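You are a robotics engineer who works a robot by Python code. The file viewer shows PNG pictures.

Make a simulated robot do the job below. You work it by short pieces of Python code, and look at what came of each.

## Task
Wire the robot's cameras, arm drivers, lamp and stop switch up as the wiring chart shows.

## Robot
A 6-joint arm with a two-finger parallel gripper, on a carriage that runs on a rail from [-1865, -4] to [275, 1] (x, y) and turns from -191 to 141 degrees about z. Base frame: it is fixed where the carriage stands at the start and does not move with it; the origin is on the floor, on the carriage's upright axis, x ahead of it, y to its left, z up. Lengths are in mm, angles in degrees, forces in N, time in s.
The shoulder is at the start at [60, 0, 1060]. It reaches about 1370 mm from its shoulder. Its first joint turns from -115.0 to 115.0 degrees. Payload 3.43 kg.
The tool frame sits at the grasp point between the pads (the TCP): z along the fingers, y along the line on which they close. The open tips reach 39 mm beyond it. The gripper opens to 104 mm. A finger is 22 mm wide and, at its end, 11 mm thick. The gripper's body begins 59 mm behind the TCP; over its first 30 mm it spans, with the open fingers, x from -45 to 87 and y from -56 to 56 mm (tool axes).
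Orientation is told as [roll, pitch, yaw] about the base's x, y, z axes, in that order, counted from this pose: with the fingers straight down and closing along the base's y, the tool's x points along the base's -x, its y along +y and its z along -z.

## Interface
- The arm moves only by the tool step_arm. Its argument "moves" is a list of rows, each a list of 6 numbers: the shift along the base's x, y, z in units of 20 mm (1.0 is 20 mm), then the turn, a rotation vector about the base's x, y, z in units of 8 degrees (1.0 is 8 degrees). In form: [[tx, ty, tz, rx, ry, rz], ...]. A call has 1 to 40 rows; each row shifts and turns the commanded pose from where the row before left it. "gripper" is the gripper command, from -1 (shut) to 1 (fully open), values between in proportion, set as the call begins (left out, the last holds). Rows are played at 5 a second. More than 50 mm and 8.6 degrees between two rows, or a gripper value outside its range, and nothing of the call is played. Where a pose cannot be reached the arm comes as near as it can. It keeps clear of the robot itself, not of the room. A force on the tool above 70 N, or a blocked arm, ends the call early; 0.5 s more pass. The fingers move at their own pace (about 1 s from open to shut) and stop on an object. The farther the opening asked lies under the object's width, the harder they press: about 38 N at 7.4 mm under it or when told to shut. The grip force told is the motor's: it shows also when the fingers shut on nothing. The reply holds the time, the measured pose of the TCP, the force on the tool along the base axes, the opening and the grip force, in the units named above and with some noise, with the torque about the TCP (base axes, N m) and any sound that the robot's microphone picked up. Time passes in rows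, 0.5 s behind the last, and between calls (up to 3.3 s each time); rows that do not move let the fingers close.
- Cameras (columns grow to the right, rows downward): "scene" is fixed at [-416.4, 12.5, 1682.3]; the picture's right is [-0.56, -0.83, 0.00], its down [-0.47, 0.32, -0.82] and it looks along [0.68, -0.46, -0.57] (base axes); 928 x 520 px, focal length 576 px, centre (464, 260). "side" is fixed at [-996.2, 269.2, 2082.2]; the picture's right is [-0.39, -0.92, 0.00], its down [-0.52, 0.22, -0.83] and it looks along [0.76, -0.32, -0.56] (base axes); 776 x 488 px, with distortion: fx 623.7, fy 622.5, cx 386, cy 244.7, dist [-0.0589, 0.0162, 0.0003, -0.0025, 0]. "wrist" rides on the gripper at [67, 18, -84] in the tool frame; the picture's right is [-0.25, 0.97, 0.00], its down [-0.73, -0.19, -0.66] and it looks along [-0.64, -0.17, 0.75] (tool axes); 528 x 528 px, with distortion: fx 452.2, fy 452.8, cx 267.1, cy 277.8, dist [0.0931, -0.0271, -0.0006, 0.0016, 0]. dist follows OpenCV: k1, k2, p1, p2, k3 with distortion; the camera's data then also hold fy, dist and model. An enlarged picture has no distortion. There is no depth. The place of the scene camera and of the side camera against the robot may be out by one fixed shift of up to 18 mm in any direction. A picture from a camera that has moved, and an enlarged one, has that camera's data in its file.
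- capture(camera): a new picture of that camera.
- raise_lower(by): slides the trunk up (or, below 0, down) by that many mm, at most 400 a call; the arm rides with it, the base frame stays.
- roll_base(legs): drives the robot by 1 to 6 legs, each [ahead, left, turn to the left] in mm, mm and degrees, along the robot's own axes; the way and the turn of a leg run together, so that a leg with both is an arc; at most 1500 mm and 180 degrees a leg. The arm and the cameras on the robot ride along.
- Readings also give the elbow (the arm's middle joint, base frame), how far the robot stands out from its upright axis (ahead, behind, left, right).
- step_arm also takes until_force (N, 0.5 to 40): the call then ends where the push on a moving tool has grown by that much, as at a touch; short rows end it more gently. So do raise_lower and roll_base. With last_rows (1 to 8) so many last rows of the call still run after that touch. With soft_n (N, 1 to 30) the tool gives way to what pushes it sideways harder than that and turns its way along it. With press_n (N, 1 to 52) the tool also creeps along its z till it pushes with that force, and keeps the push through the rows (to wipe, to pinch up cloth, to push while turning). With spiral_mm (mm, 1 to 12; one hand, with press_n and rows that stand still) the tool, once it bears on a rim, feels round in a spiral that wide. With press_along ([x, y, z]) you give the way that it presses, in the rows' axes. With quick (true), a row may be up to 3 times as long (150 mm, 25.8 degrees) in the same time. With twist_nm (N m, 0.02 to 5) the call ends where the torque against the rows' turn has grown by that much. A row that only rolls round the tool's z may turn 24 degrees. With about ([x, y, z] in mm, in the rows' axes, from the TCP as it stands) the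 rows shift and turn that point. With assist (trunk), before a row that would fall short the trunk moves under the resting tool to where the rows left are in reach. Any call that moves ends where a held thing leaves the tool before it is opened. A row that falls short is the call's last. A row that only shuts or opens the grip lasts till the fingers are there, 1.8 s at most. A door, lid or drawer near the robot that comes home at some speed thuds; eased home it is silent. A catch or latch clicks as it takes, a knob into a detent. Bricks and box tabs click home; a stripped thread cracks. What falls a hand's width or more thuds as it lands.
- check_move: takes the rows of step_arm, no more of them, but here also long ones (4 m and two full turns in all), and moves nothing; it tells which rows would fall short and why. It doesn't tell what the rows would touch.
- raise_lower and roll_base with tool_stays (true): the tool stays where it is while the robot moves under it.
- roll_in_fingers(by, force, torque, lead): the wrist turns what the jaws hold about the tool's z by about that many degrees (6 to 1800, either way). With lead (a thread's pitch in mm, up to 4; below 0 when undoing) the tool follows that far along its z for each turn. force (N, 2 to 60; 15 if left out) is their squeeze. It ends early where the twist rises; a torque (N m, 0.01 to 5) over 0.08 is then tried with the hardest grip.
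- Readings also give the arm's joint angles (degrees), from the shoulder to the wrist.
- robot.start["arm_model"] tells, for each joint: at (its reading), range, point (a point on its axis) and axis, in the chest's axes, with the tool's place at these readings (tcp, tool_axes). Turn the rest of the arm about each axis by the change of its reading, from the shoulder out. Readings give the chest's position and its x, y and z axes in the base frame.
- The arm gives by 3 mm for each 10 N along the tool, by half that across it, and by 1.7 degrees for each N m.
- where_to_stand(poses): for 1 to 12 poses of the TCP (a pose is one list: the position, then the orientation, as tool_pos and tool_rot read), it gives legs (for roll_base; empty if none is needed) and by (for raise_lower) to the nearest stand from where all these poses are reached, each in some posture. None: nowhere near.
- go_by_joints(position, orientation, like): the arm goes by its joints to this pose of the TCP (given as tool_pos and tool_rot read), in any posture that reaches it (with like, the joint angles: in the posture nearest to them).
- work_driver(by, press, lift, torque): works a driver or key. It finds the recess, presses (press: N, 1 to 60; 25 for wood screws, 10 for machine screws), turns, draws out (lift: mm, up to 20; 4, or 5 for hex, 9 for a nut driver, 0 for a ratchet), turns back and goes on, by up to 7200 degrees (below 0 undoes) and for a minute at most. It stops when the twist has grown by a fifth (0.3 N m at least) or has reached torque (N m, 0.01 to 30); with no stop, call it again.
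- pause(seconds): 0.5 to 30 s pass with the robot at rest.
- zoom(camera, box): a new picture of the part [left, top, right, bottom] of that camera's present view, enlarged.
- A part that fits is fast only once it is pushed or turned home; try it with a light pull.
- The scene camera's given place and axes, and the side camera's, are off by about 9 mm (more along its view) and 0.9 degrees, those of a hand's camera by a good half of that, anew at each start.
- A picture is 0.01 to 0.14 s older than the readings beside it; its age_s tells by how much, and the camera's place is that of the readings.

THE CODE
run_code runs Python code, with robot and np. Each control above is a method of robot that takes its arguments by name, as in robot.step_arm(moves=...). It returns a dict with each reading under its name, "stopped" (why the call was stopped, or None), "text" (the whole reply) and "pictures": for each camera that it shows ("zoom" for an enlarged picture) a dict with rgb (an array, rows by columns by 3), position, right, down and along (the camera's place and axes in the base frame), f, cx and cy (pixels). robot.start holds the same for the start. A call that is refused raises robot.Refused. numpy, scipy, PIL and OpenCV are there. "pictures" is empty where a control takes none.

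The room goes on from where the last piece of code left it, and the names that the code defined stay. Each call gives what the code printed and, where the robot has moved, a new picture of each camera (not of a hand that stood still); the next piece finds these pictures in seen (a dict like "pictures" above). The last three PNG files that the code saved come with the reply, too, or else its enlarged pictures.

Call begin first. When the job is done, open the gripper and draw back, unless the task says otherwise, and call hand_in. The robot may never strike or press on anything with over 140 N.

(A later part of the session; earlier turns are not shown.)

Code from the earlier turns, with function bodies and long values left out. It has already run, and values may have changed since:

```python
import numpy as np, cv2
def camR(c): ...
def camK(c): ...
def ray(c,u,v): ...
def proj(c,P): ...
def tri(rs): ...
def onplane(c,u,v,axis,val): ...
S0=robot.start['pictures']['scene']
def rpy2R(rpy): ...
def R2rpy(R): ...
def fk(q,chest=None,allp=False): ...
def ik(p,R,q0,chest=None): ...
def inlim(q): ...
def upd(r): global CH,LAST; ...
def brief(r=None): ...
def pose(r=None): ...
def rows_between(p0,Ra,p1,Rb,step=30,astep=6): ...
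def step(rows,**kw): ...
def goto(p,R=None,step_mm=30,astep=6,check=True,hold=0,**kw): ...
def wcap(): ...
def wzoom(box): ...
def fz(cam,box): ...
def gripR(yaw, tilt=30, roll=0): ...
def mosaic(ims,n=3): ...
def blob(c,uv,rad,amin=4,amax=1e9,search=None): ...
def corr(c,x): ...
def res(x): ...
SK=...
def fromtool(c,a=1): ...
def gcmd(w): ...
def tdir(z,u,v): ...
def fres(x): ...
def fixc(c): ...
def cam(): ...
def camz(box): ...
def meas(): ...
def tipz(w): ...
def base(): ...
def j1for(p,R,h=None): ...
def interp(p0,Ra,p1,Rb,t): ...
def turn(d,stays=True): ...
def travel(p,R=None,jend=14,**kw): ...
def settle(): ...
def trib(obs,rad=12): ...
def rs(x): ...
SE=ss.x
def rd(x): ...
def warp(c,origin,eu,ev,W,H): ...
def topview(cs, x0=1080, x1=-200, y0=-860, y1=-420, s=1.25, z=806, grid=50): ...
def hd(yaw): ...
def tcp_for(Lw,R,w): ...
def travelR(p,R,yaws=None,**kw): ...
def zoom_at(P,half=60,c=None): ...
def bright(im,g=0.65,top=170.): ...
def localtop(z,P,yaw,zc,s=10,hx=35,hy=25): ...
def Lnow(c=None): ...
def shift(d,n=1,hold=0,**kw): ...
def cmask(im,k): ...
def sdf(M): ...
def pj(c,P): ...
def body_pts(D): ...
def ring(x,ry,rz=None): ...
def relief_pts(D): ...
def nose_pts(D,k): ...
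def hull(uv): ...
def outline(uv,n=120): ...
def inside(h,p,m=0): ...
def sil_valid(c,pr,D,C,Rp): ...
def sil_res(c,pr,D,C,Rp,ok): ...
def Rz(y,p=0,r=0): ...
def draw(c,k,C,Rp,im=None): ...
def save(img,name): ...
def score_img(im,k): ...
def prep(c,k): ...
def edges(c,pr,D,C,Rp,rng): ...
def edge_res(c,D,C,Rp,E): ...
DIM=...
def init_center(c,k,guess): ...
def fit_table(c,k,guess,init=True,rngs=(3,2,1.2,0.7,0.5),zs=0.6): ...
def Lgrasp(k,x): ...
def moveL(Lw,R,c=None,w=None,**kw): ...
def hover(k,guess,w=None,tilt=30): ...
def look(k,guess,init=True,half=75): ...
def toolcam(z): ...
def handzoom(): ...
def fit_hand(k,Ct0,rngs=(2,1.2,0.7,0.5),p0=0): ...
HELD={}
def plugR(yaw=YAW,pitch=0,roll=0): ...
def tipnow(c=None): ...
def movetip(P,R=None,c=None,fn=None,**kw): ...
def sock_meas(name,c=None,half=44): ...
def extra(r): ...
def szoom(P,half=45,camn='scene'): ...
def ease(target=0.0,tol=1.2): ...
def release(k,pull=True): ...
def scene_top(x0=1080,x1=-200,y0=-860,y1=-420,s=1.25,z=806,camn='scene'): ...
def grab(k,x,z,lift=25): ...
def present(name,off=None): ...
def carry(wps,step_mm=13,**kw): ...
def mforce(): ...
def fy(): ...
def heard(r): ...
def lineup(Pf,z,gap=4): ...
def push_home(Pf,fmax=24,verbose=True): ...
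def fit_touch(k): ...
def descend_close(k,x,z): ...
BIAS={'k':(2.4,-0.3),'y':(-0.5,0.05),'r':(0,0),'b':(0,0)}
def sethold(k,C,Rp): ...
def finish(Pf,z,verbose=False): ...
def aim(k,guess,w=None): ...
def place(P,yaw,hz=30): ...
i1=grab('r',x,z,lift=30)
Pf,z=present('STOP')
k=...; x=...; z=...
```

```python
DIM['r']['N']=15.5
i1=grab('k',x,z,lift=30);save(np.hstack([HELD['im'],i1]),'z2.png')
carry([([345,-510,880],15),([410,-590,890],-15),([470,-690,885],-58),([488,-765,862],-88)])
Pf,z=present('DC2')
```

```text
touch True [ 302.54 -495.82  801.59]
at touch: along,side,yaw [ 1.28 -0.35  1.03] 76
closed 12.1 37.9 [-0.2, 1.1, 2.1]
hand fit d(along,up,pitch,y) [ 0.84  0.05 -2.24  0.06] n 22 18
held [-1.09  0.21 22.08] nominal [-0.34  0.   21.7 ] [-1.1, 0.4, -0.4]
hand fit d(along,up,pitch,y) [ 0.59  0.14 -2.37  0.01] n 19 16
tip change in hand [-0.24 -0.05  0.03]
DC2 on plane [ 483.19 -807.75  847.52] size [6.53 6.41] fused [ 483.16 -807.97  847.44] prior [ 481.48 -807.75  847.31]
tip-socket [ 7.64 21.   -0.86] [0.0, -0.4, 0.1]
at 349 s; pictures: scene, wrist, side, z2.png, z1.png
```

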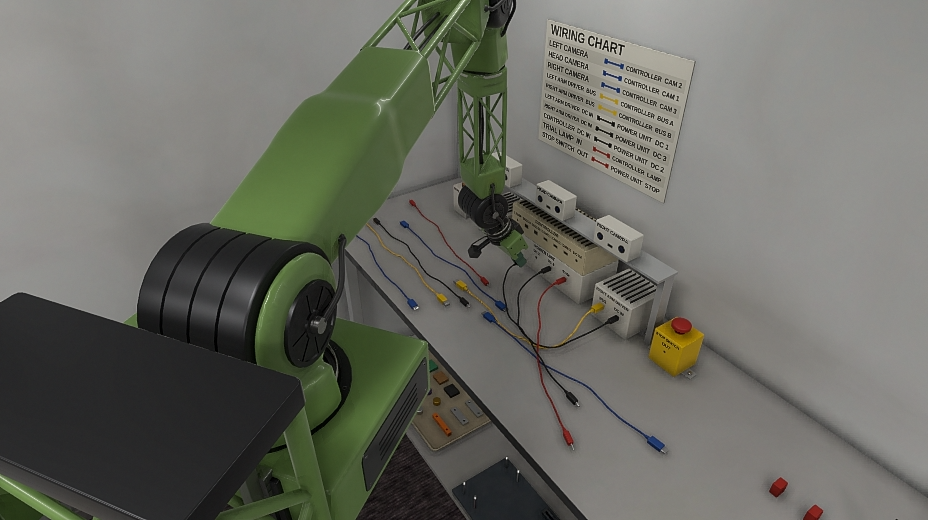

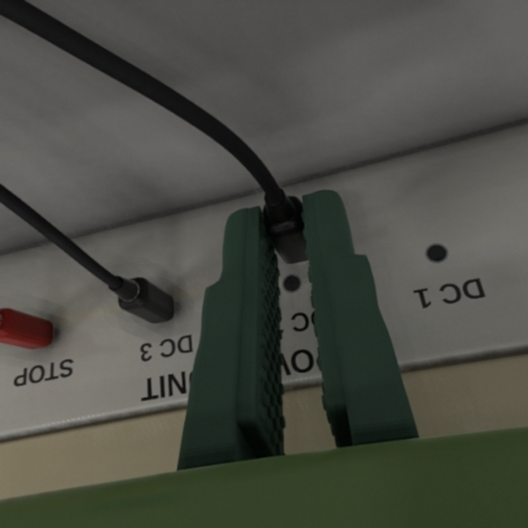

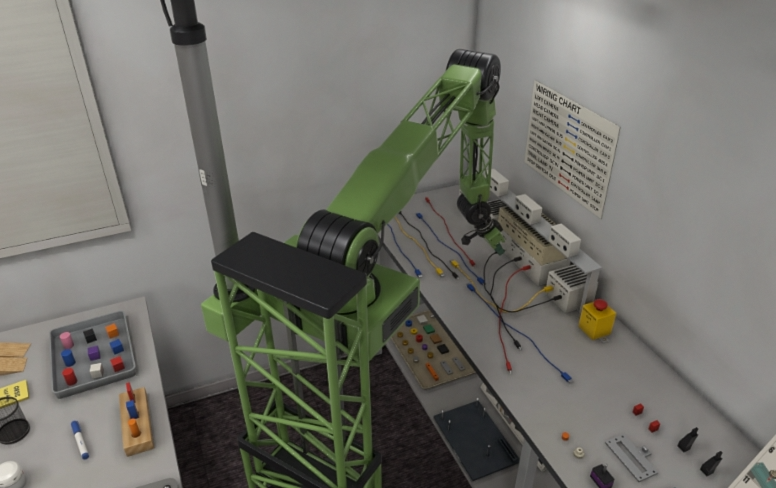

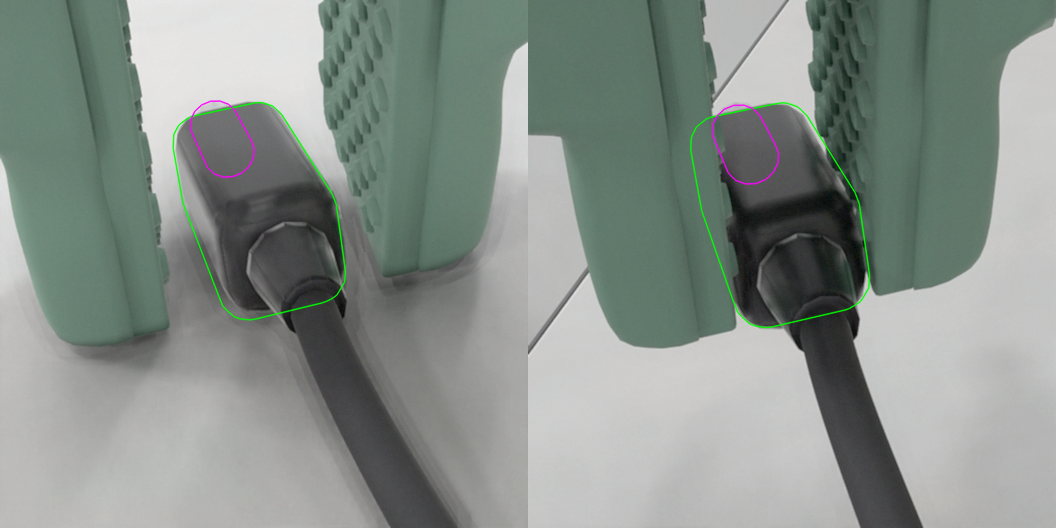

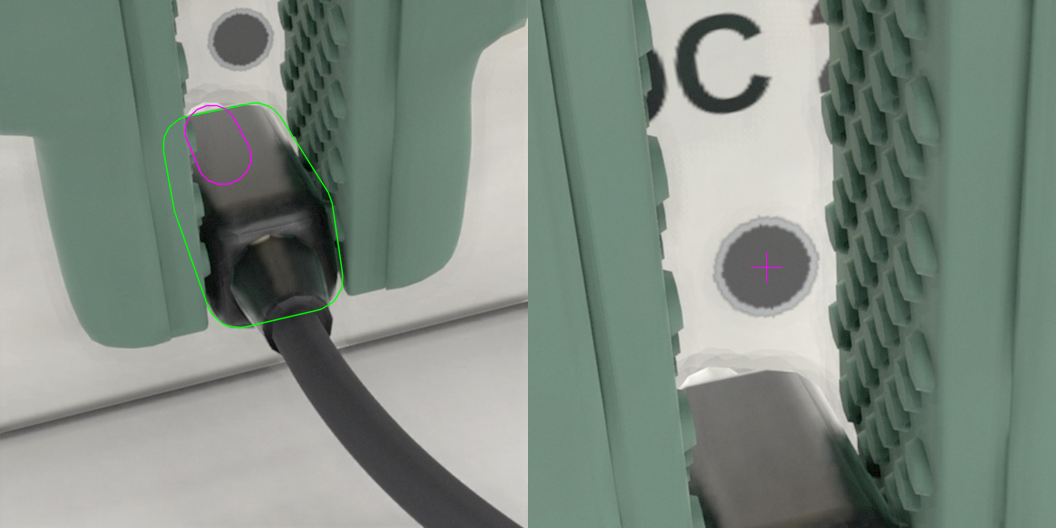

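```python
def overview(x0=1080,x1=-200,s=1.25):
    travel([560,-590,1080],gripR(-90),gripper=gcmd(24),jend=10);save(scene_top(x0,x1,s=s),'z1.png')
if finish(Pf,z): overview(750,-150,1.75)
```

```text
lined up [-1.44  3.42  1.35] [0.0, -0.9, 0.0] None
first touch at depth -0.9 []
RESULT home depth 9.7 [-1.12 -9.72  1.18] [ 0.93 18.34 -1.14]
pull test -3.4 N, moved 0.3 ['mean force: [0.72, -3.44, -0.57]']
open 17.6 [-0.4, 0.2, 0.1]
back [-0.8, 0.1, -0.3] []
at 377 s; pictures: scene, wrist, side, z2.png, z1.png
```

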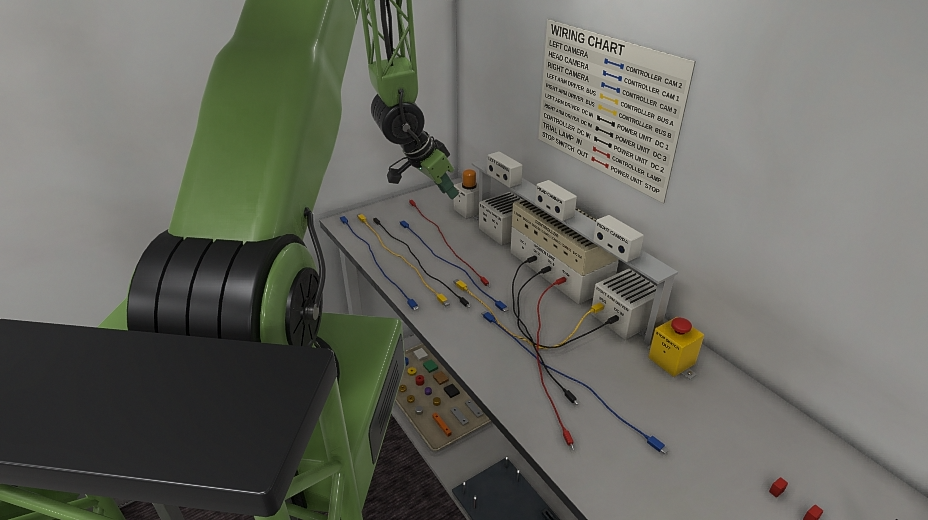

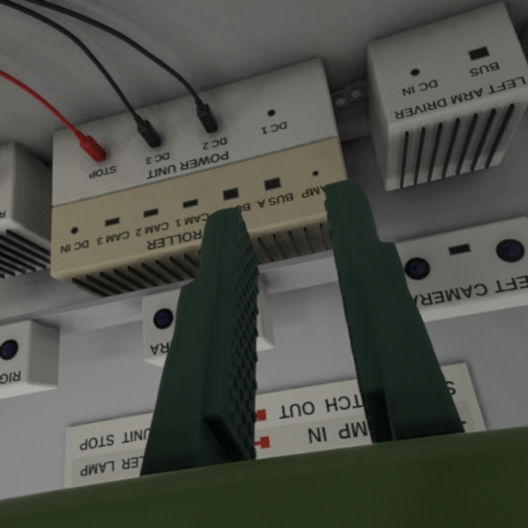

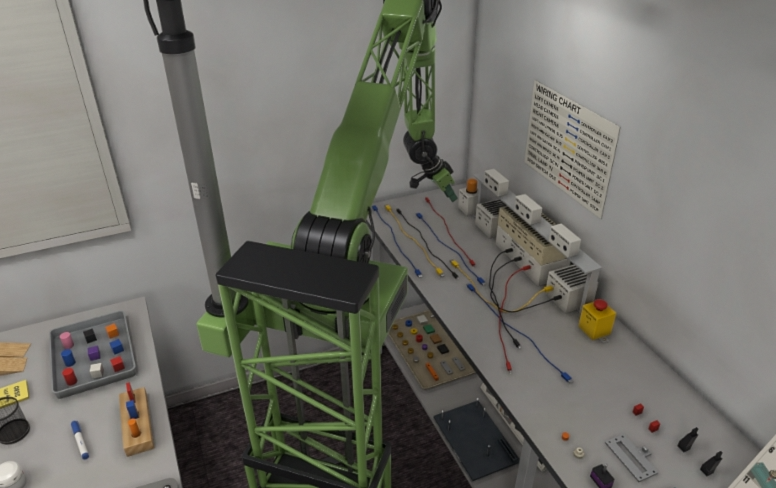

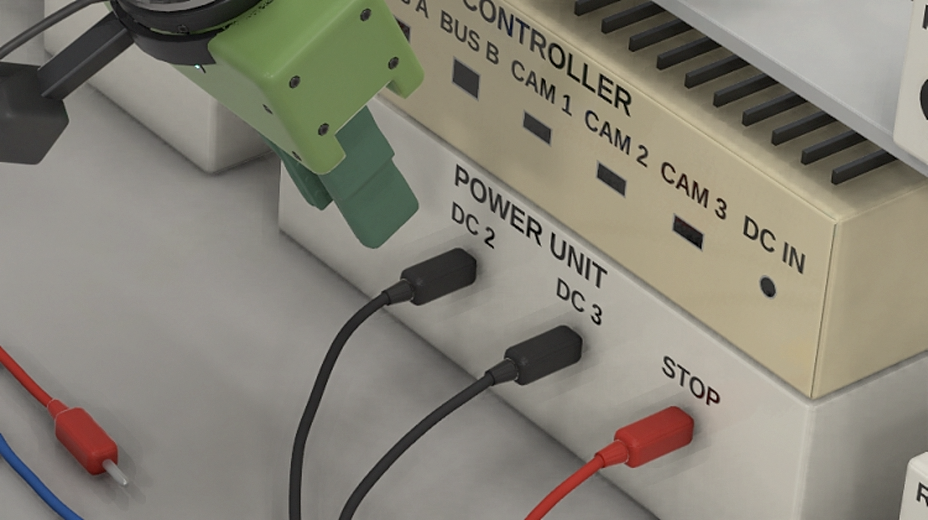

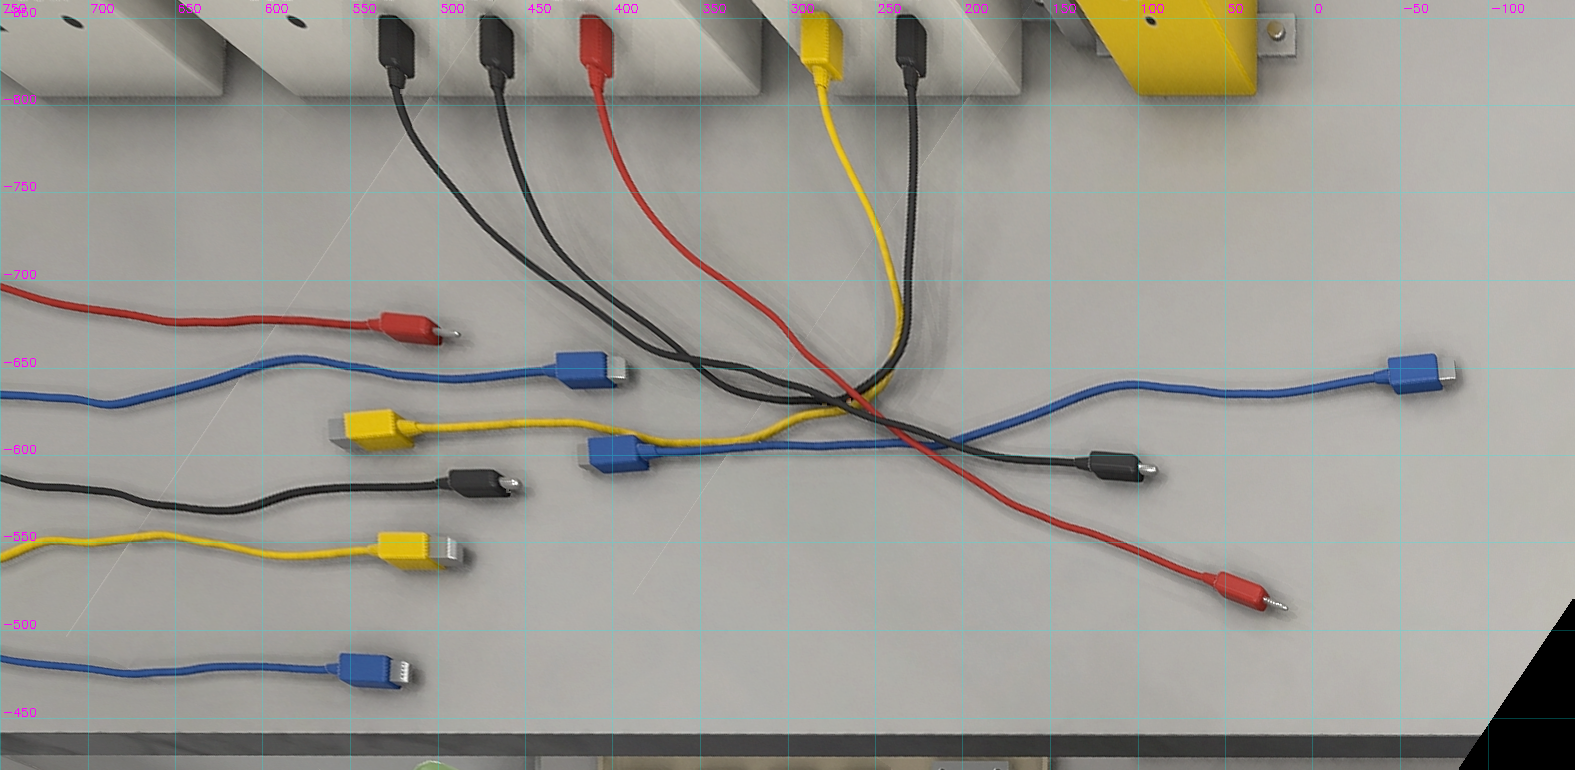

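```python
travel([510,-590,930],gripR(-178))
k='k';x,z=aim(k,(476,-583,-179));brief()
```

```text
fit [ 477.84 -581.68  808.49 -181.62] 59
fit [ 478.35 -583.28  808.5  -179.56] 82
t 383.5 pos [489.3, -584.1, 846.6] rot [0.2, -30.4, 178.4] F [-0.4, 0.7, 0.1] T [-0.01, 0.03, 0.04] w 23.9 g 0.1 q [3.7, 74.1, 0.0, 98.9, 143.7, -35.8, -8.1] base [-1.1, -0.0, -41.0] stop None
at 384 s; pictures: scene, wrist, side, z1.png
```

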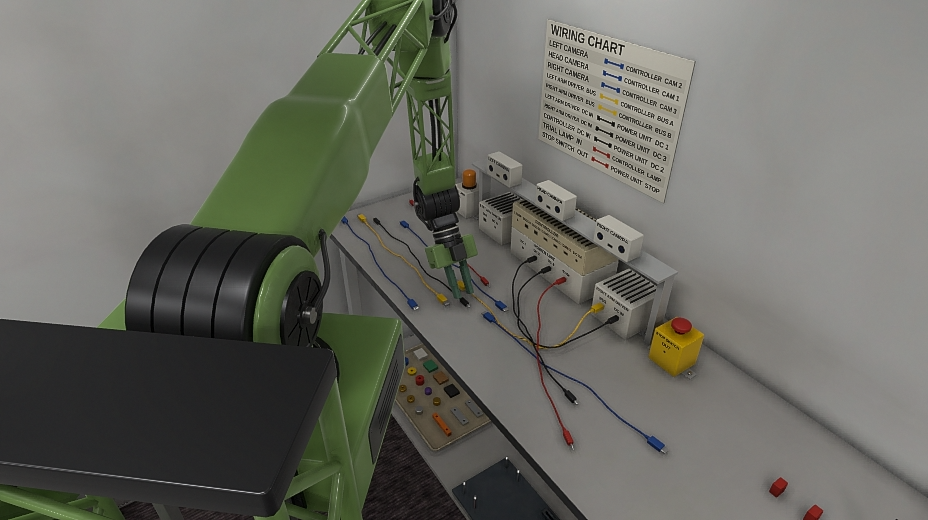

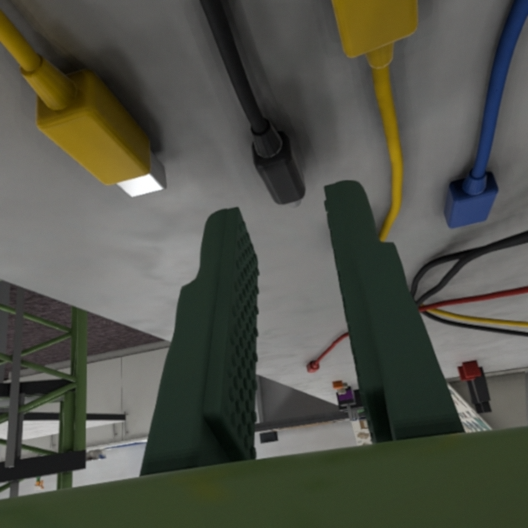

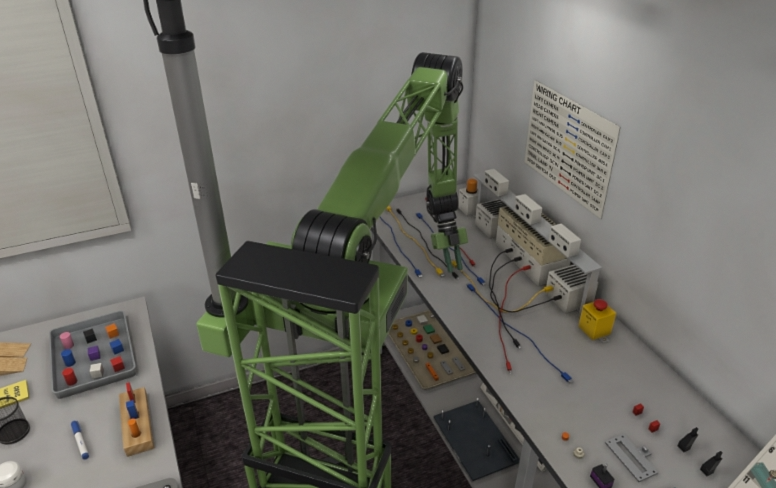

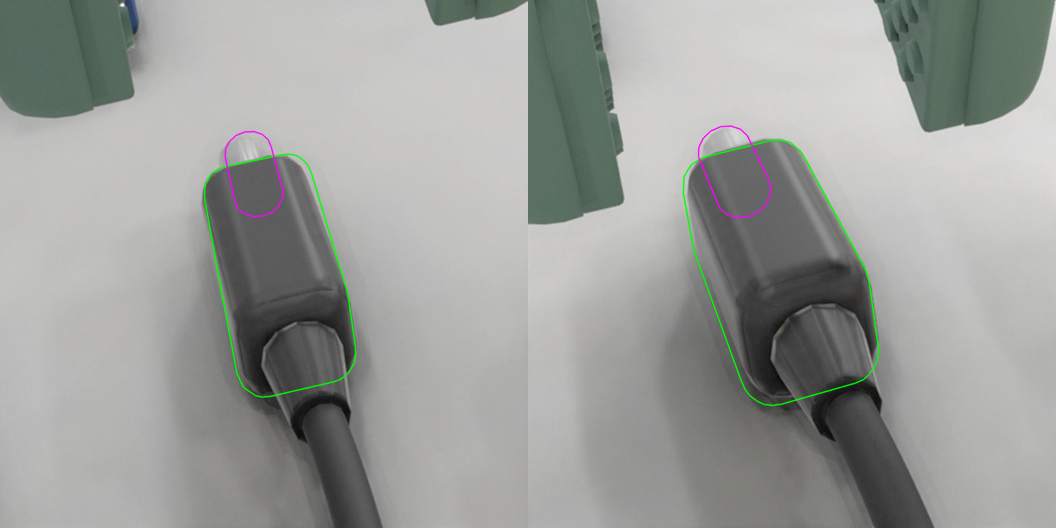

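```python
i1=grab('k',x,z,lift=35);save(np.hstack([HELD['im'],i1]),'z3.png')
carry([([475,-610,875],-170),([520,-700,875],-125),([543,-765,860],-92)])
Pf,z=present('DC1')
def sane(Pf,name): 
    if np.linalg.norm(Pf-SK[name])>6: raise RuntimeError('socket off')
sane(Pf,'DC1');finish(Pf,z)
```

```text
touch True [ 487.55 -582.93  803.02]
at touch: along,side,yaw [ 0.61 -0.16  1.23] 79
closed 12.0 37.9 [-0.2, -1.3, 1.4]
hand fit d(along,up,pitch,y) [ 0.17 -0.02 -1.91  0.03] n 21 20
held [-0.49  0.18 21.79] nominal [-0.34  0.   21.68] [-0.6, -1.0, 0.1]
hand fit d(along,up,pitch,y) [ 0.17 -0.02 -2.1   0.03] n 21 20
tip change in hand [-0.01 -0.   -0.08]
DC1 on plane [ 538.09 -808.14  847.25] size [6.6  6.47] fused [ 538.01 -808.86  847.  ] prior [ 536.4  -808.14  846.58]
tip-socket [ 5.54 19.85 -3.42] [0.3, 0.3, -0.6]
lined up [ 0.05  3.79 -0.23] [0.1, -0.3, -0.3] None
first touch at depth -1.0 []
RESULT home depth 8.9 [-0.56 -8.92  0.27] [-0.46 17.22 -0.83]
pull test -3.0 N, moved 0.3 ['mean force: [1.49, -3.03, -1.04]']
open 17.5 [0.3, 0.5, 0.3]
back [0.1, 0.4, 0.3] []
at 419 s; pictures: scene, wrist, side, z3.png, z1.png, z2.png
```

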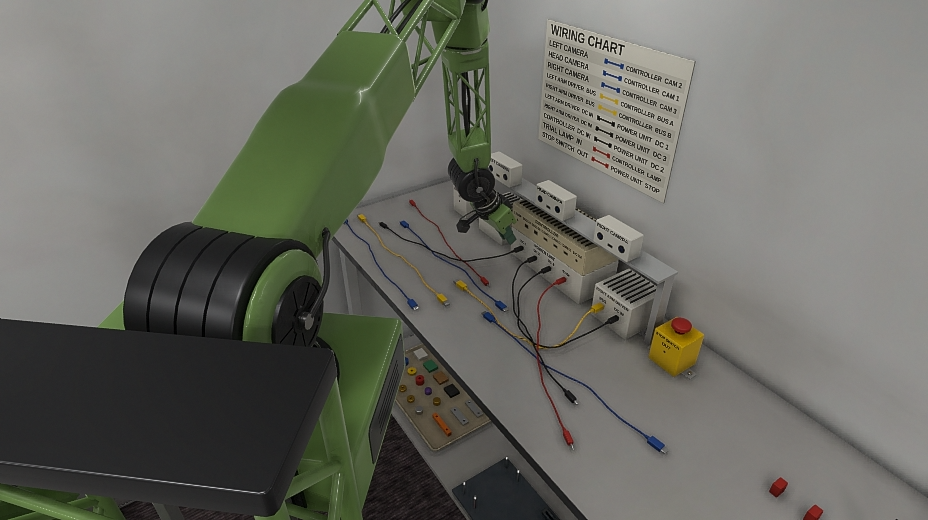

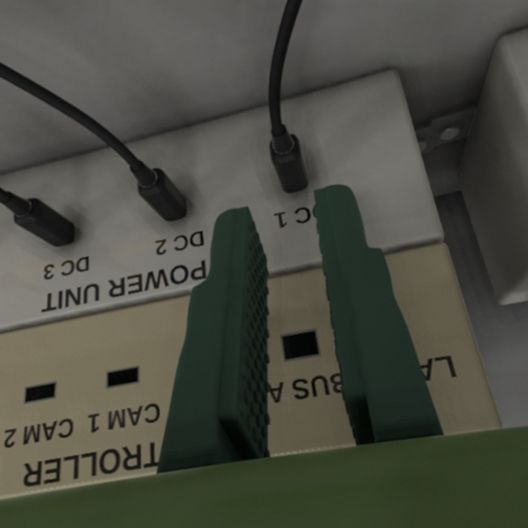

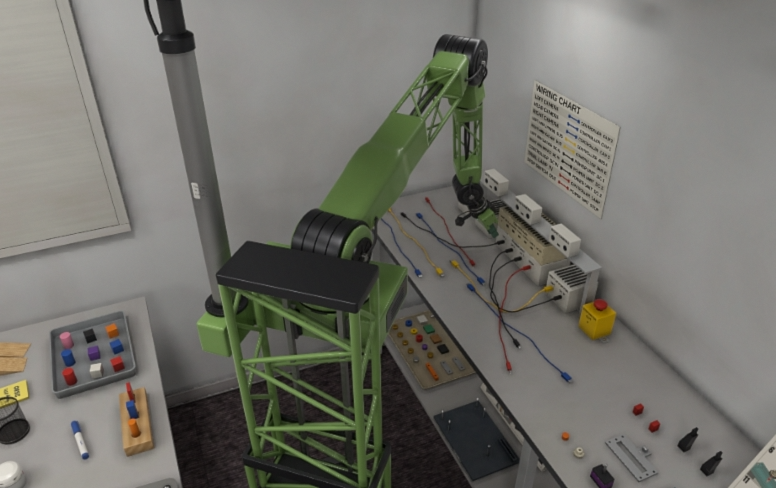

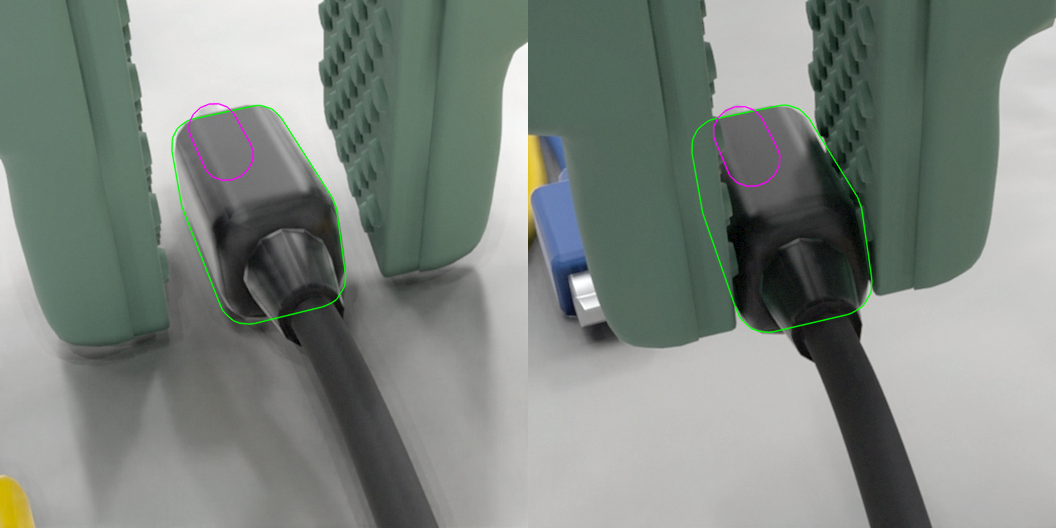

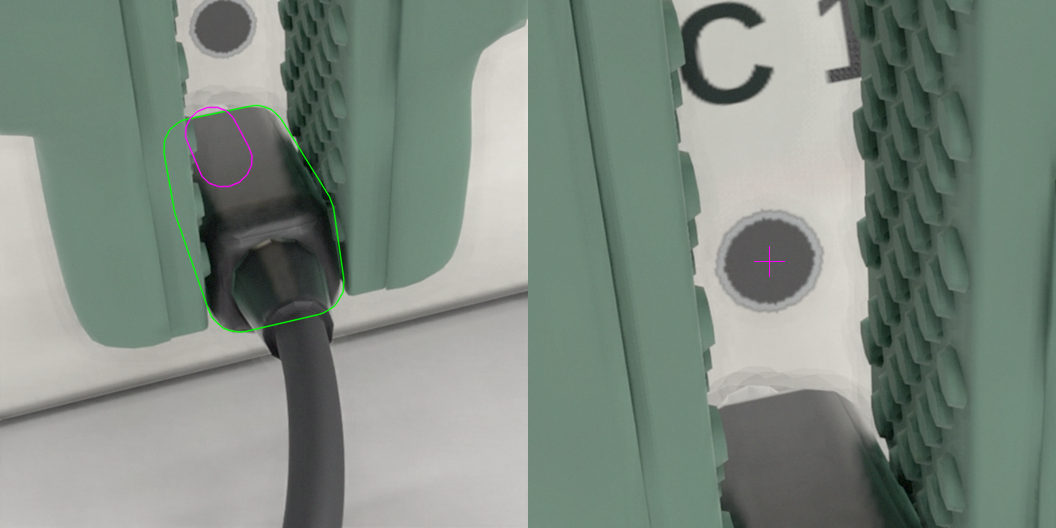

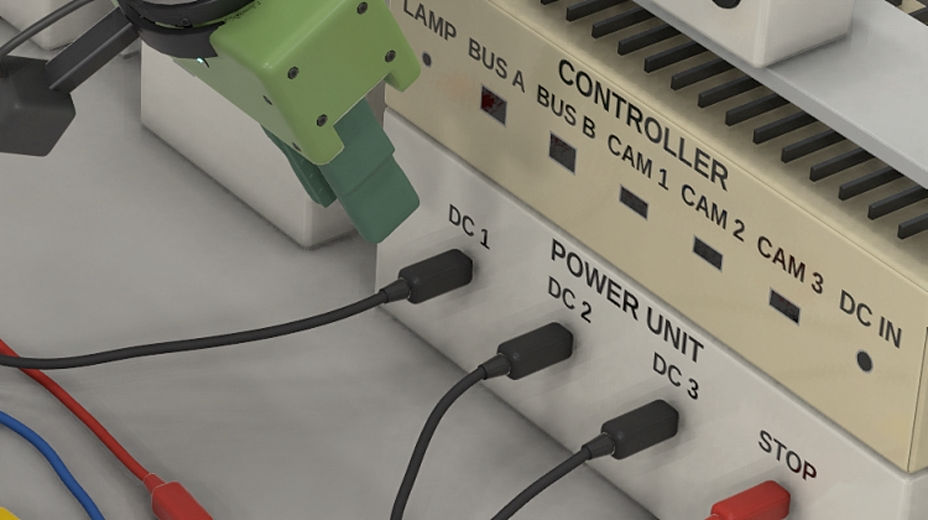

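```python
travel([540,-660,930],gripR(-45));travel([520,-620,900],gripR(3))
k='y';x,z=aim(k,(535,-615,3))
i1=grab('y',x,z,lift=35);save(np.hstack([HELD['im'],i1]),'z3.png')
carry([([545,-650,880],-15),([515,-710,915],-55),([497,-765,922],-88)])
Pf,z=present('BUSB');sane(Pf,'BUSB')
```

```text
fit [ 533.2  -614.1   808.79    2.67] 66
fit [ 534.54 -615.03  808.77    3.7 ] 78
touch True [ 524.08 -613.68  802.86]
at touch: along,side,yaw [ 1.96 -0.23  1.34] 98
  again [ 0.41 -0.14  0.25] 67
closed 15.3 38.5 [1.0, -0.5, 1.5]
hand fit d(along,up,pitch,y) [ 0.11 -0.15 -0.78  0.03] n 34 29
held [-0.29  0.18 22.1 ] nominal [-0.28  0.   21.91] [0.2, 0.2, 0.9]
hand fit d(along,up,pitch,y) [ 0.04 -0.11 -0.81  0.01] n 40 36
tip change in hand [-0.07 -0.02  0.02]
BUSB on plane [ 491.9  -808.23  917.83] size [12.48  8.87] fused [ 491.82 -808.95  917.6 ] prior [ 491.19 -808.23  917.14]
tip-socket [ 4.43 22.68  0.81] [0.4, 0.0, -0.1]
at 443 s; pictures: scene, wrist, side, z3.png, z1.png
```

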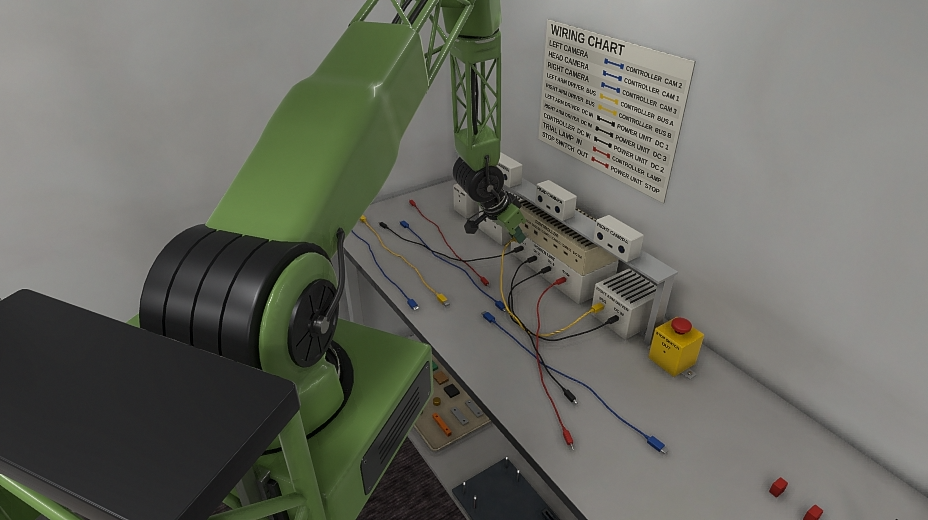

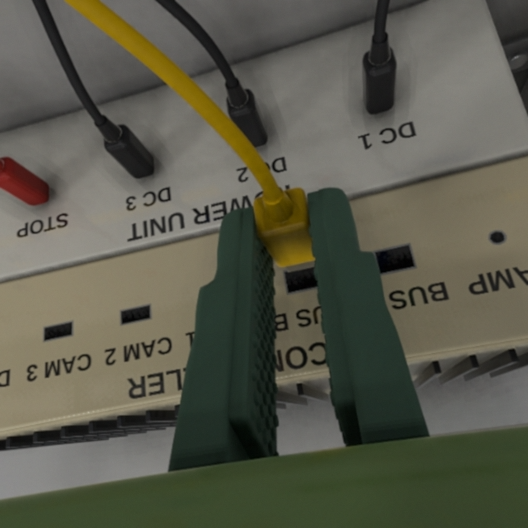

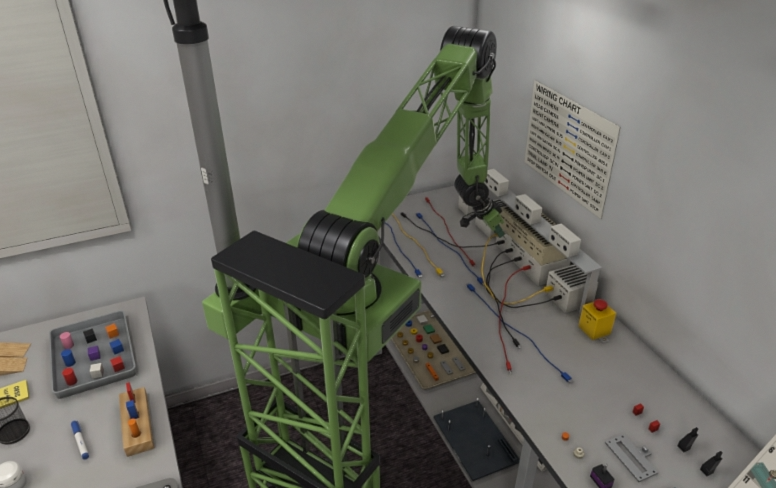

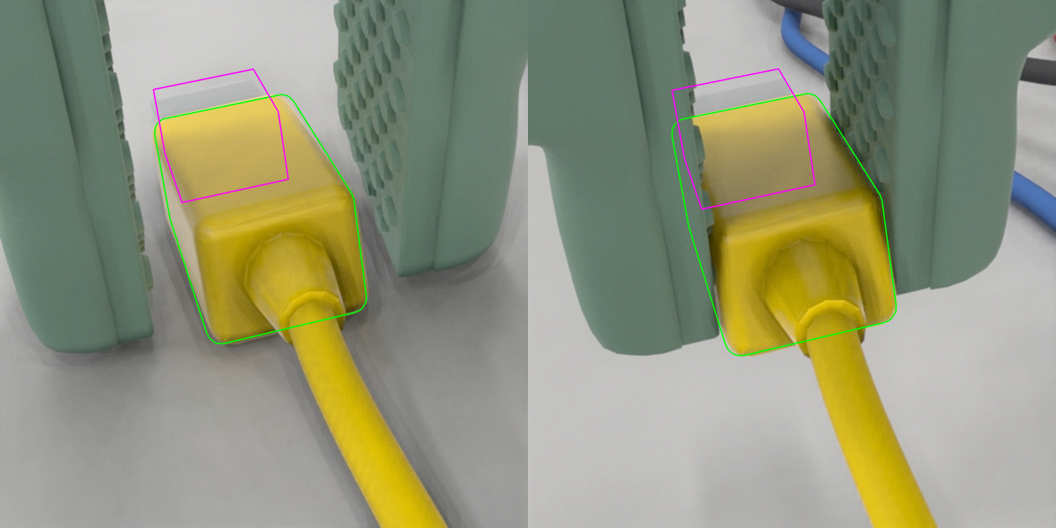

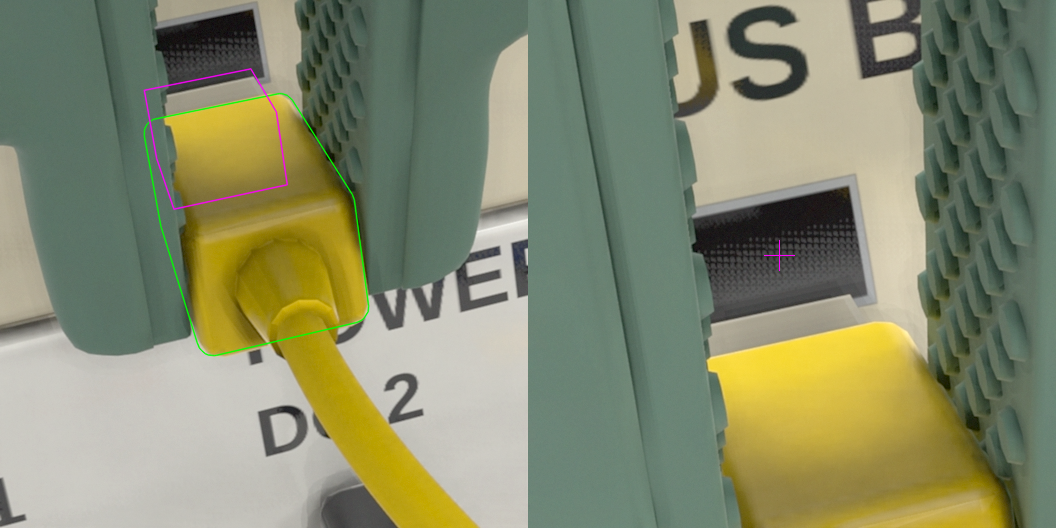

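```python
Pf=Pf+[0.24,0,-0.06]
if finish(Pf,z):
    travel([560,-680,1000],gripR(-70),gripper=gcmd(24));travel([700,-600,1050],gripR(-40),jend=18);brief()
    save(scene_top(1080,250,s=1.9),'z1.png')
```

```text
lined up [0.11 2.93 0.15] [0.3, -0.1, -0.4] None
first touch at depth 3.8 []
RESULT home depth 15.2 [  0.59 -15.22   0.34] [-0.46 18.44 -0.24]
pull test -2.4 N, moved 0.4 ['mean force: [-0.85, -2.38, 0.43]']
open 20.8 [0.3, 0.1, 0.5]
back [0.4, 1.1, -0.6] []
t 471.5 pos [699.3, -600.3, 1051.2] rot [0.3, -30.3, -40.3] F [0.1, -0.8, 0.1] T [-0.04, 0.02, -0.02] w 23.8 g 0.1 q [-16.9, 57.1, 0.0, 109.5, -0.4, -16.8, 1.0] base [2.0, 0.7, -56.1] stop None
at 471 s; pictures: scene, wrist, side, z2.png, z1.png
```

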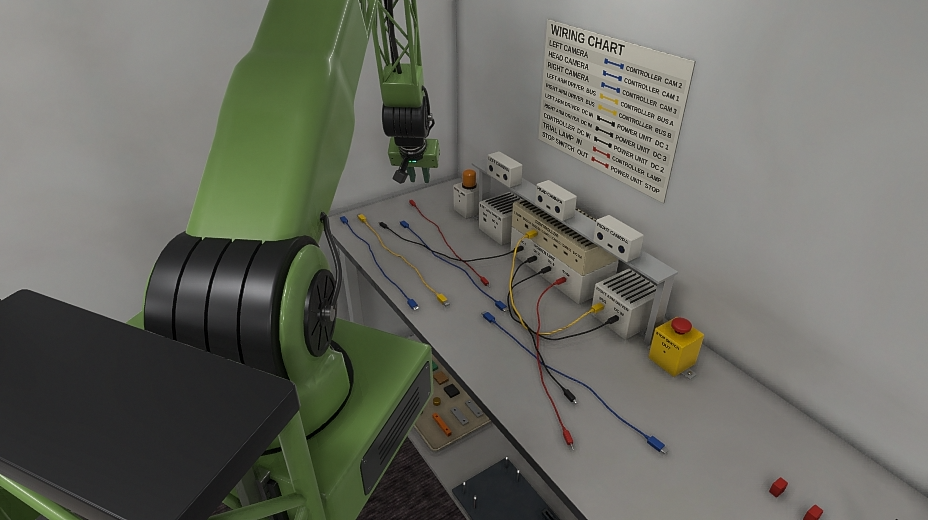

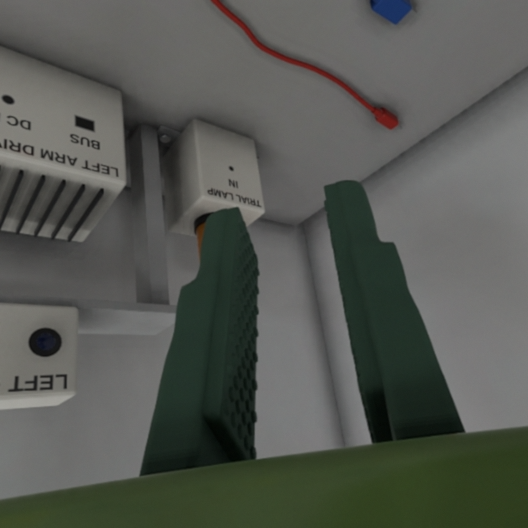

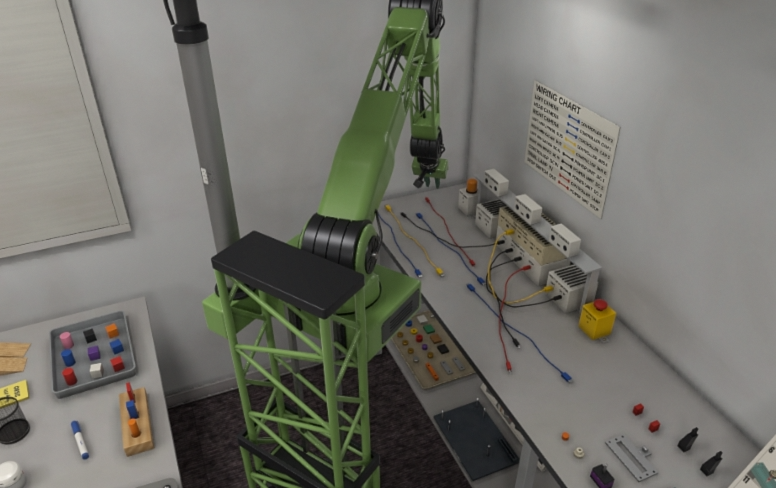

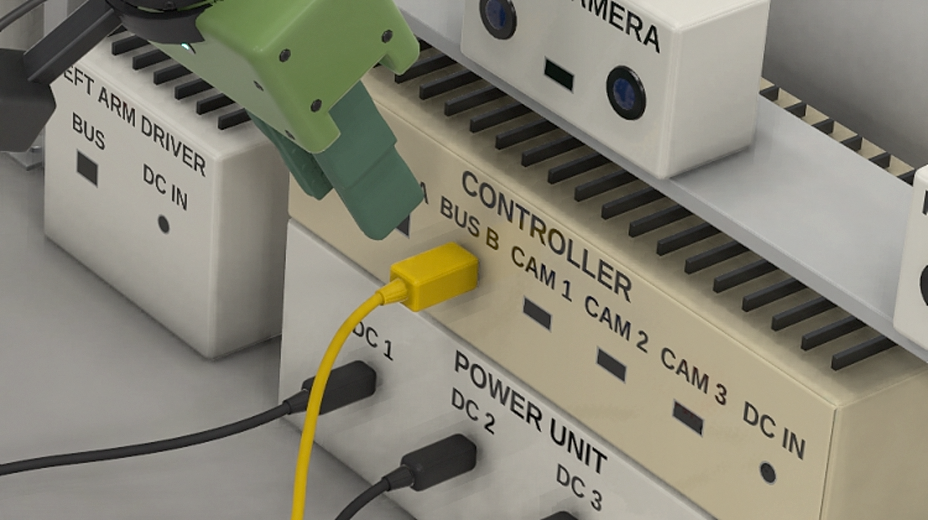

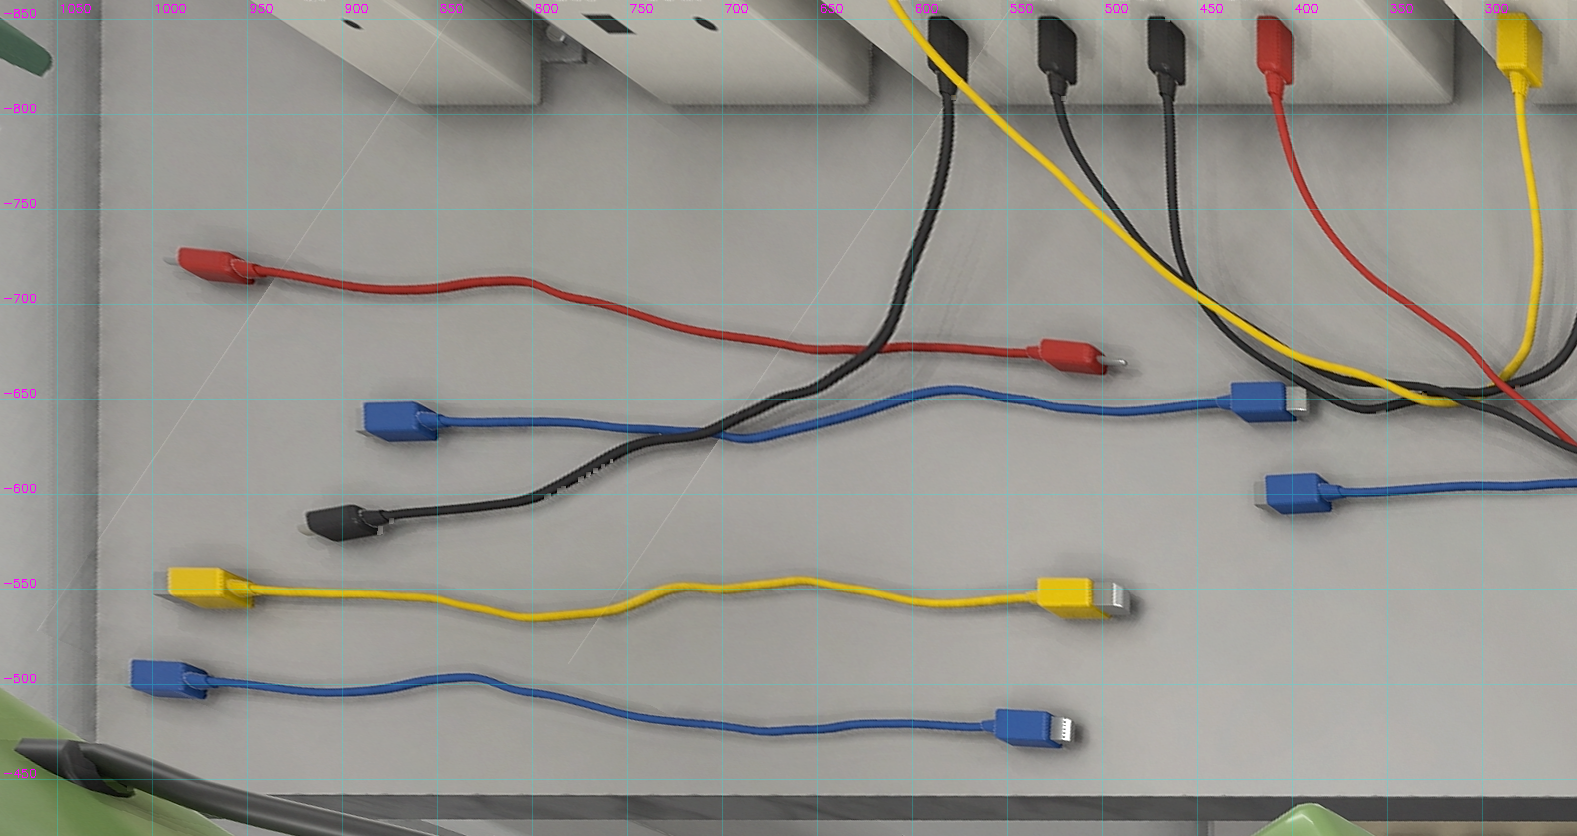

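```python
def rail(dx,turn_=0,stays=True):
    h=np.radians(base()[2]);r=upd(robot.roll_base(legs=[[float(dx*np.cos(h)),float(-dx*np.sin(h)),float(turn_)]],tool_stays=stays));brief()
rail(230)
travel([800,-600,950],gripR(-10));brief()
k='k';x,z=aim(k,(899,-585,12));brief()
```

```text
t 476.9 pos [700.8, -600.0, 1051.8] rot [0.4, -30.3, -40.4] F [-0.5, 0.0, -0.7] T [0.04, -0.01, 0.01] w 23.8 g 0.0 q [-2.6, 54.6, 0.0, 130.0, -12.8, -34.7, -1.3] base [229.2, -1.9, -56.6] stop None
t 478.6 pos [798.8, -598.9, 949.1] rot [0.1, -29.7, -9.8] F [0.2, 0.0, 0.2] T [0.01, 0.01, 0.02] w 23.8 g 0.1 q [-5.4, 64.2, 0.0, 116.2, -40.9, -29.9, -0.4] base [229.2, -1.9, -56.6] stop None
fit [ 902.04 -585.54  808.48    8.85] 49
fit [ 901.34 -585.45  808.5     6.06] 58
t 481.2 pos [889.7, -587.0, 846.3] rot [0.0, -30.1, 8.9] F [-0.4, 0.1, 0.4] T [0.03, 0.0, -0.02] w 23.8 g 0.0 q [-9.7, 73.7, 0.0, 101.7, -62.8, -27.8, 8.1] base [229.2, -1.9, -56.6] stop None
at 481 s; pictures: scene, wrist, side, z1.png
```

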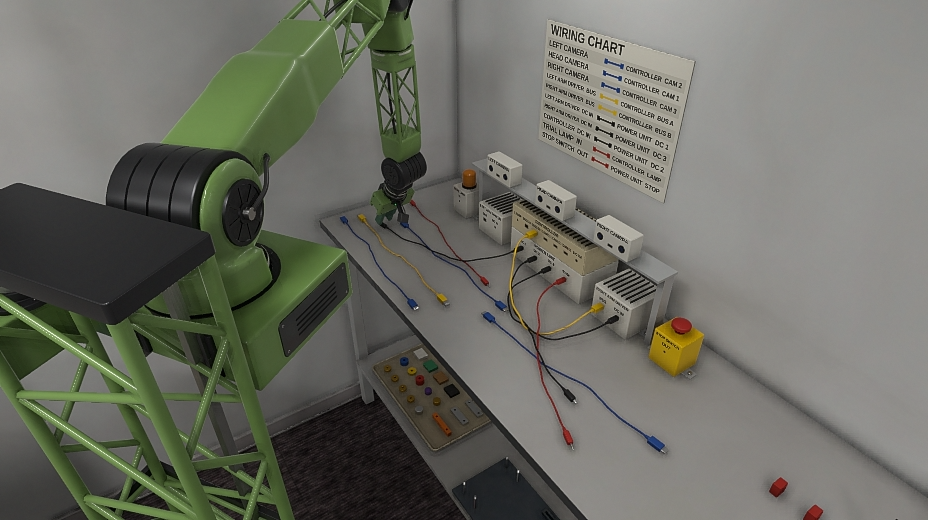

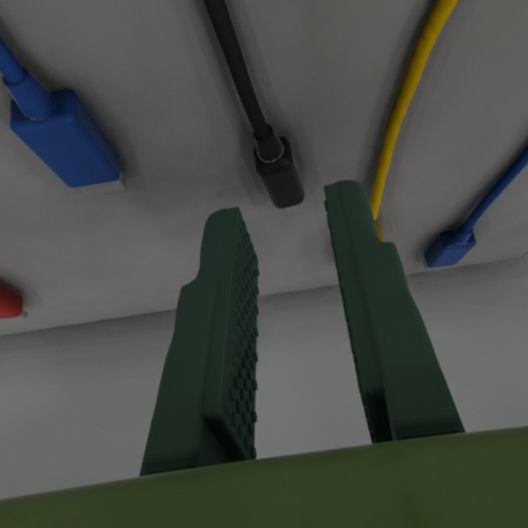

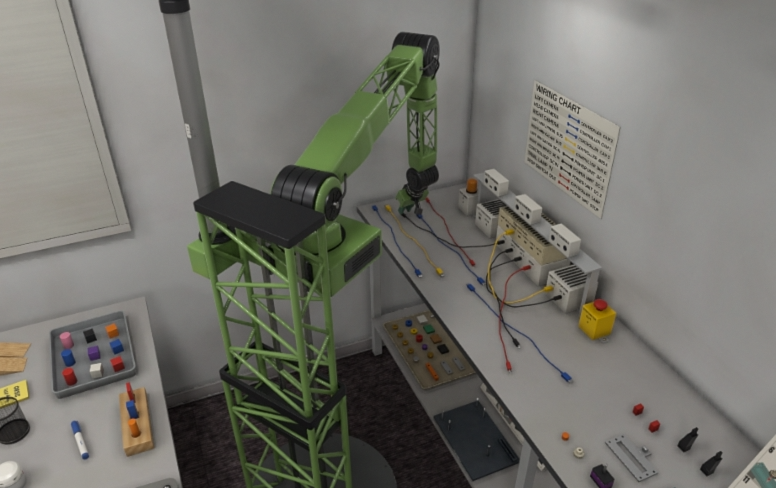

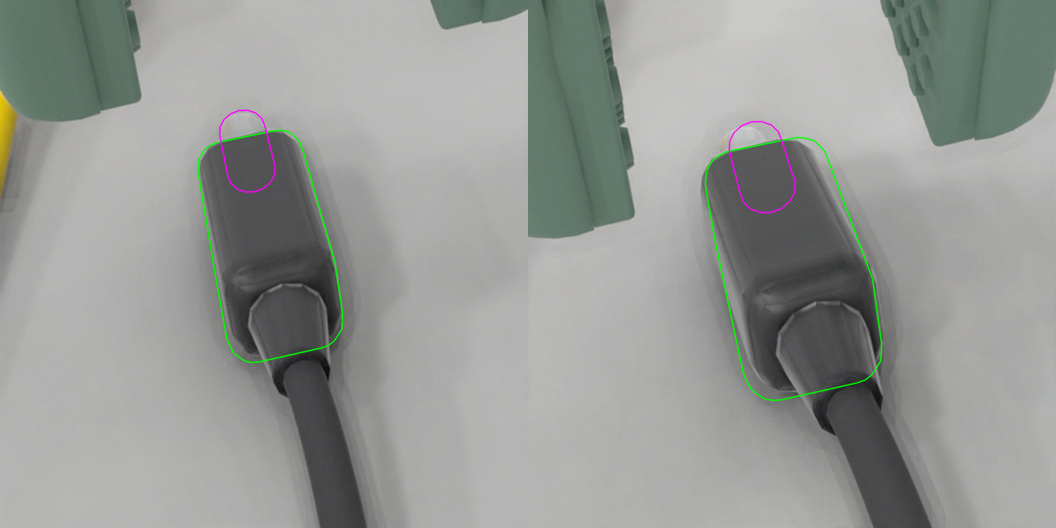

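```python
x[3]=9
i1=grab('k',x,z,lift=35);save(np.hstack([HELD['im'],i1]),'z3.png')
carry([([880,-620,870],-12),([780,-695,872],-52),([680,-755,862],-86)])
Pf,z=present('LDC')
sane(Pf,'LDC');finish(Pf,z)
```

```text
touch True [ 894.17 -586.7   803.78]
at touch: along,side,yaw [ 1.17  0.21 -2.49] 47
closed 11.8 37.5 [0.3, -0.2, 0.2]
hand fit d(along,up,pitch,y) [ 0.76  0.03 -2.82  0.09] n 22 17
held [-1.01  0.24 22.  ] nominal [-0.34  0.   21.65] [0.0, 0.2, -0.3]
hand fit d(along,up,pitch,y) [ 0.65  0.06 -3.02  0.04] n 21 17
tip change in hand [-0.11 -0.04 -0.04]
LDC on plane [ 661.32 -809.3   847.93] size [6.68 6.51] fused [ 661.07 -811.34  847.23] prior [ 660.  -809.3  846. ]
tip-socket [ 7.13 21.86 -1.77] [-0.1, -1.0, -0.4]
STOP stopped in row 6: the force on the tool changed by as much as was asked; the commanded pose now lies on the row's line, as far along as the tool got
lined up [-0.7   4.45  0.68] [0.1, 0.4, 0.1] stopped in row 6: the force on the tool changed by as much as was asked; the commanded pose now lies on the row's line, as far along as the tool got
first touch at depth -4.0 []
RESULT rim depth 1.1 [-0.24 -1.06 -0.15] [ 0.15 12.17  0.24]
at 506 s; pictures: scene, wrist, side, z3.png, z1.png, z2.png
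```

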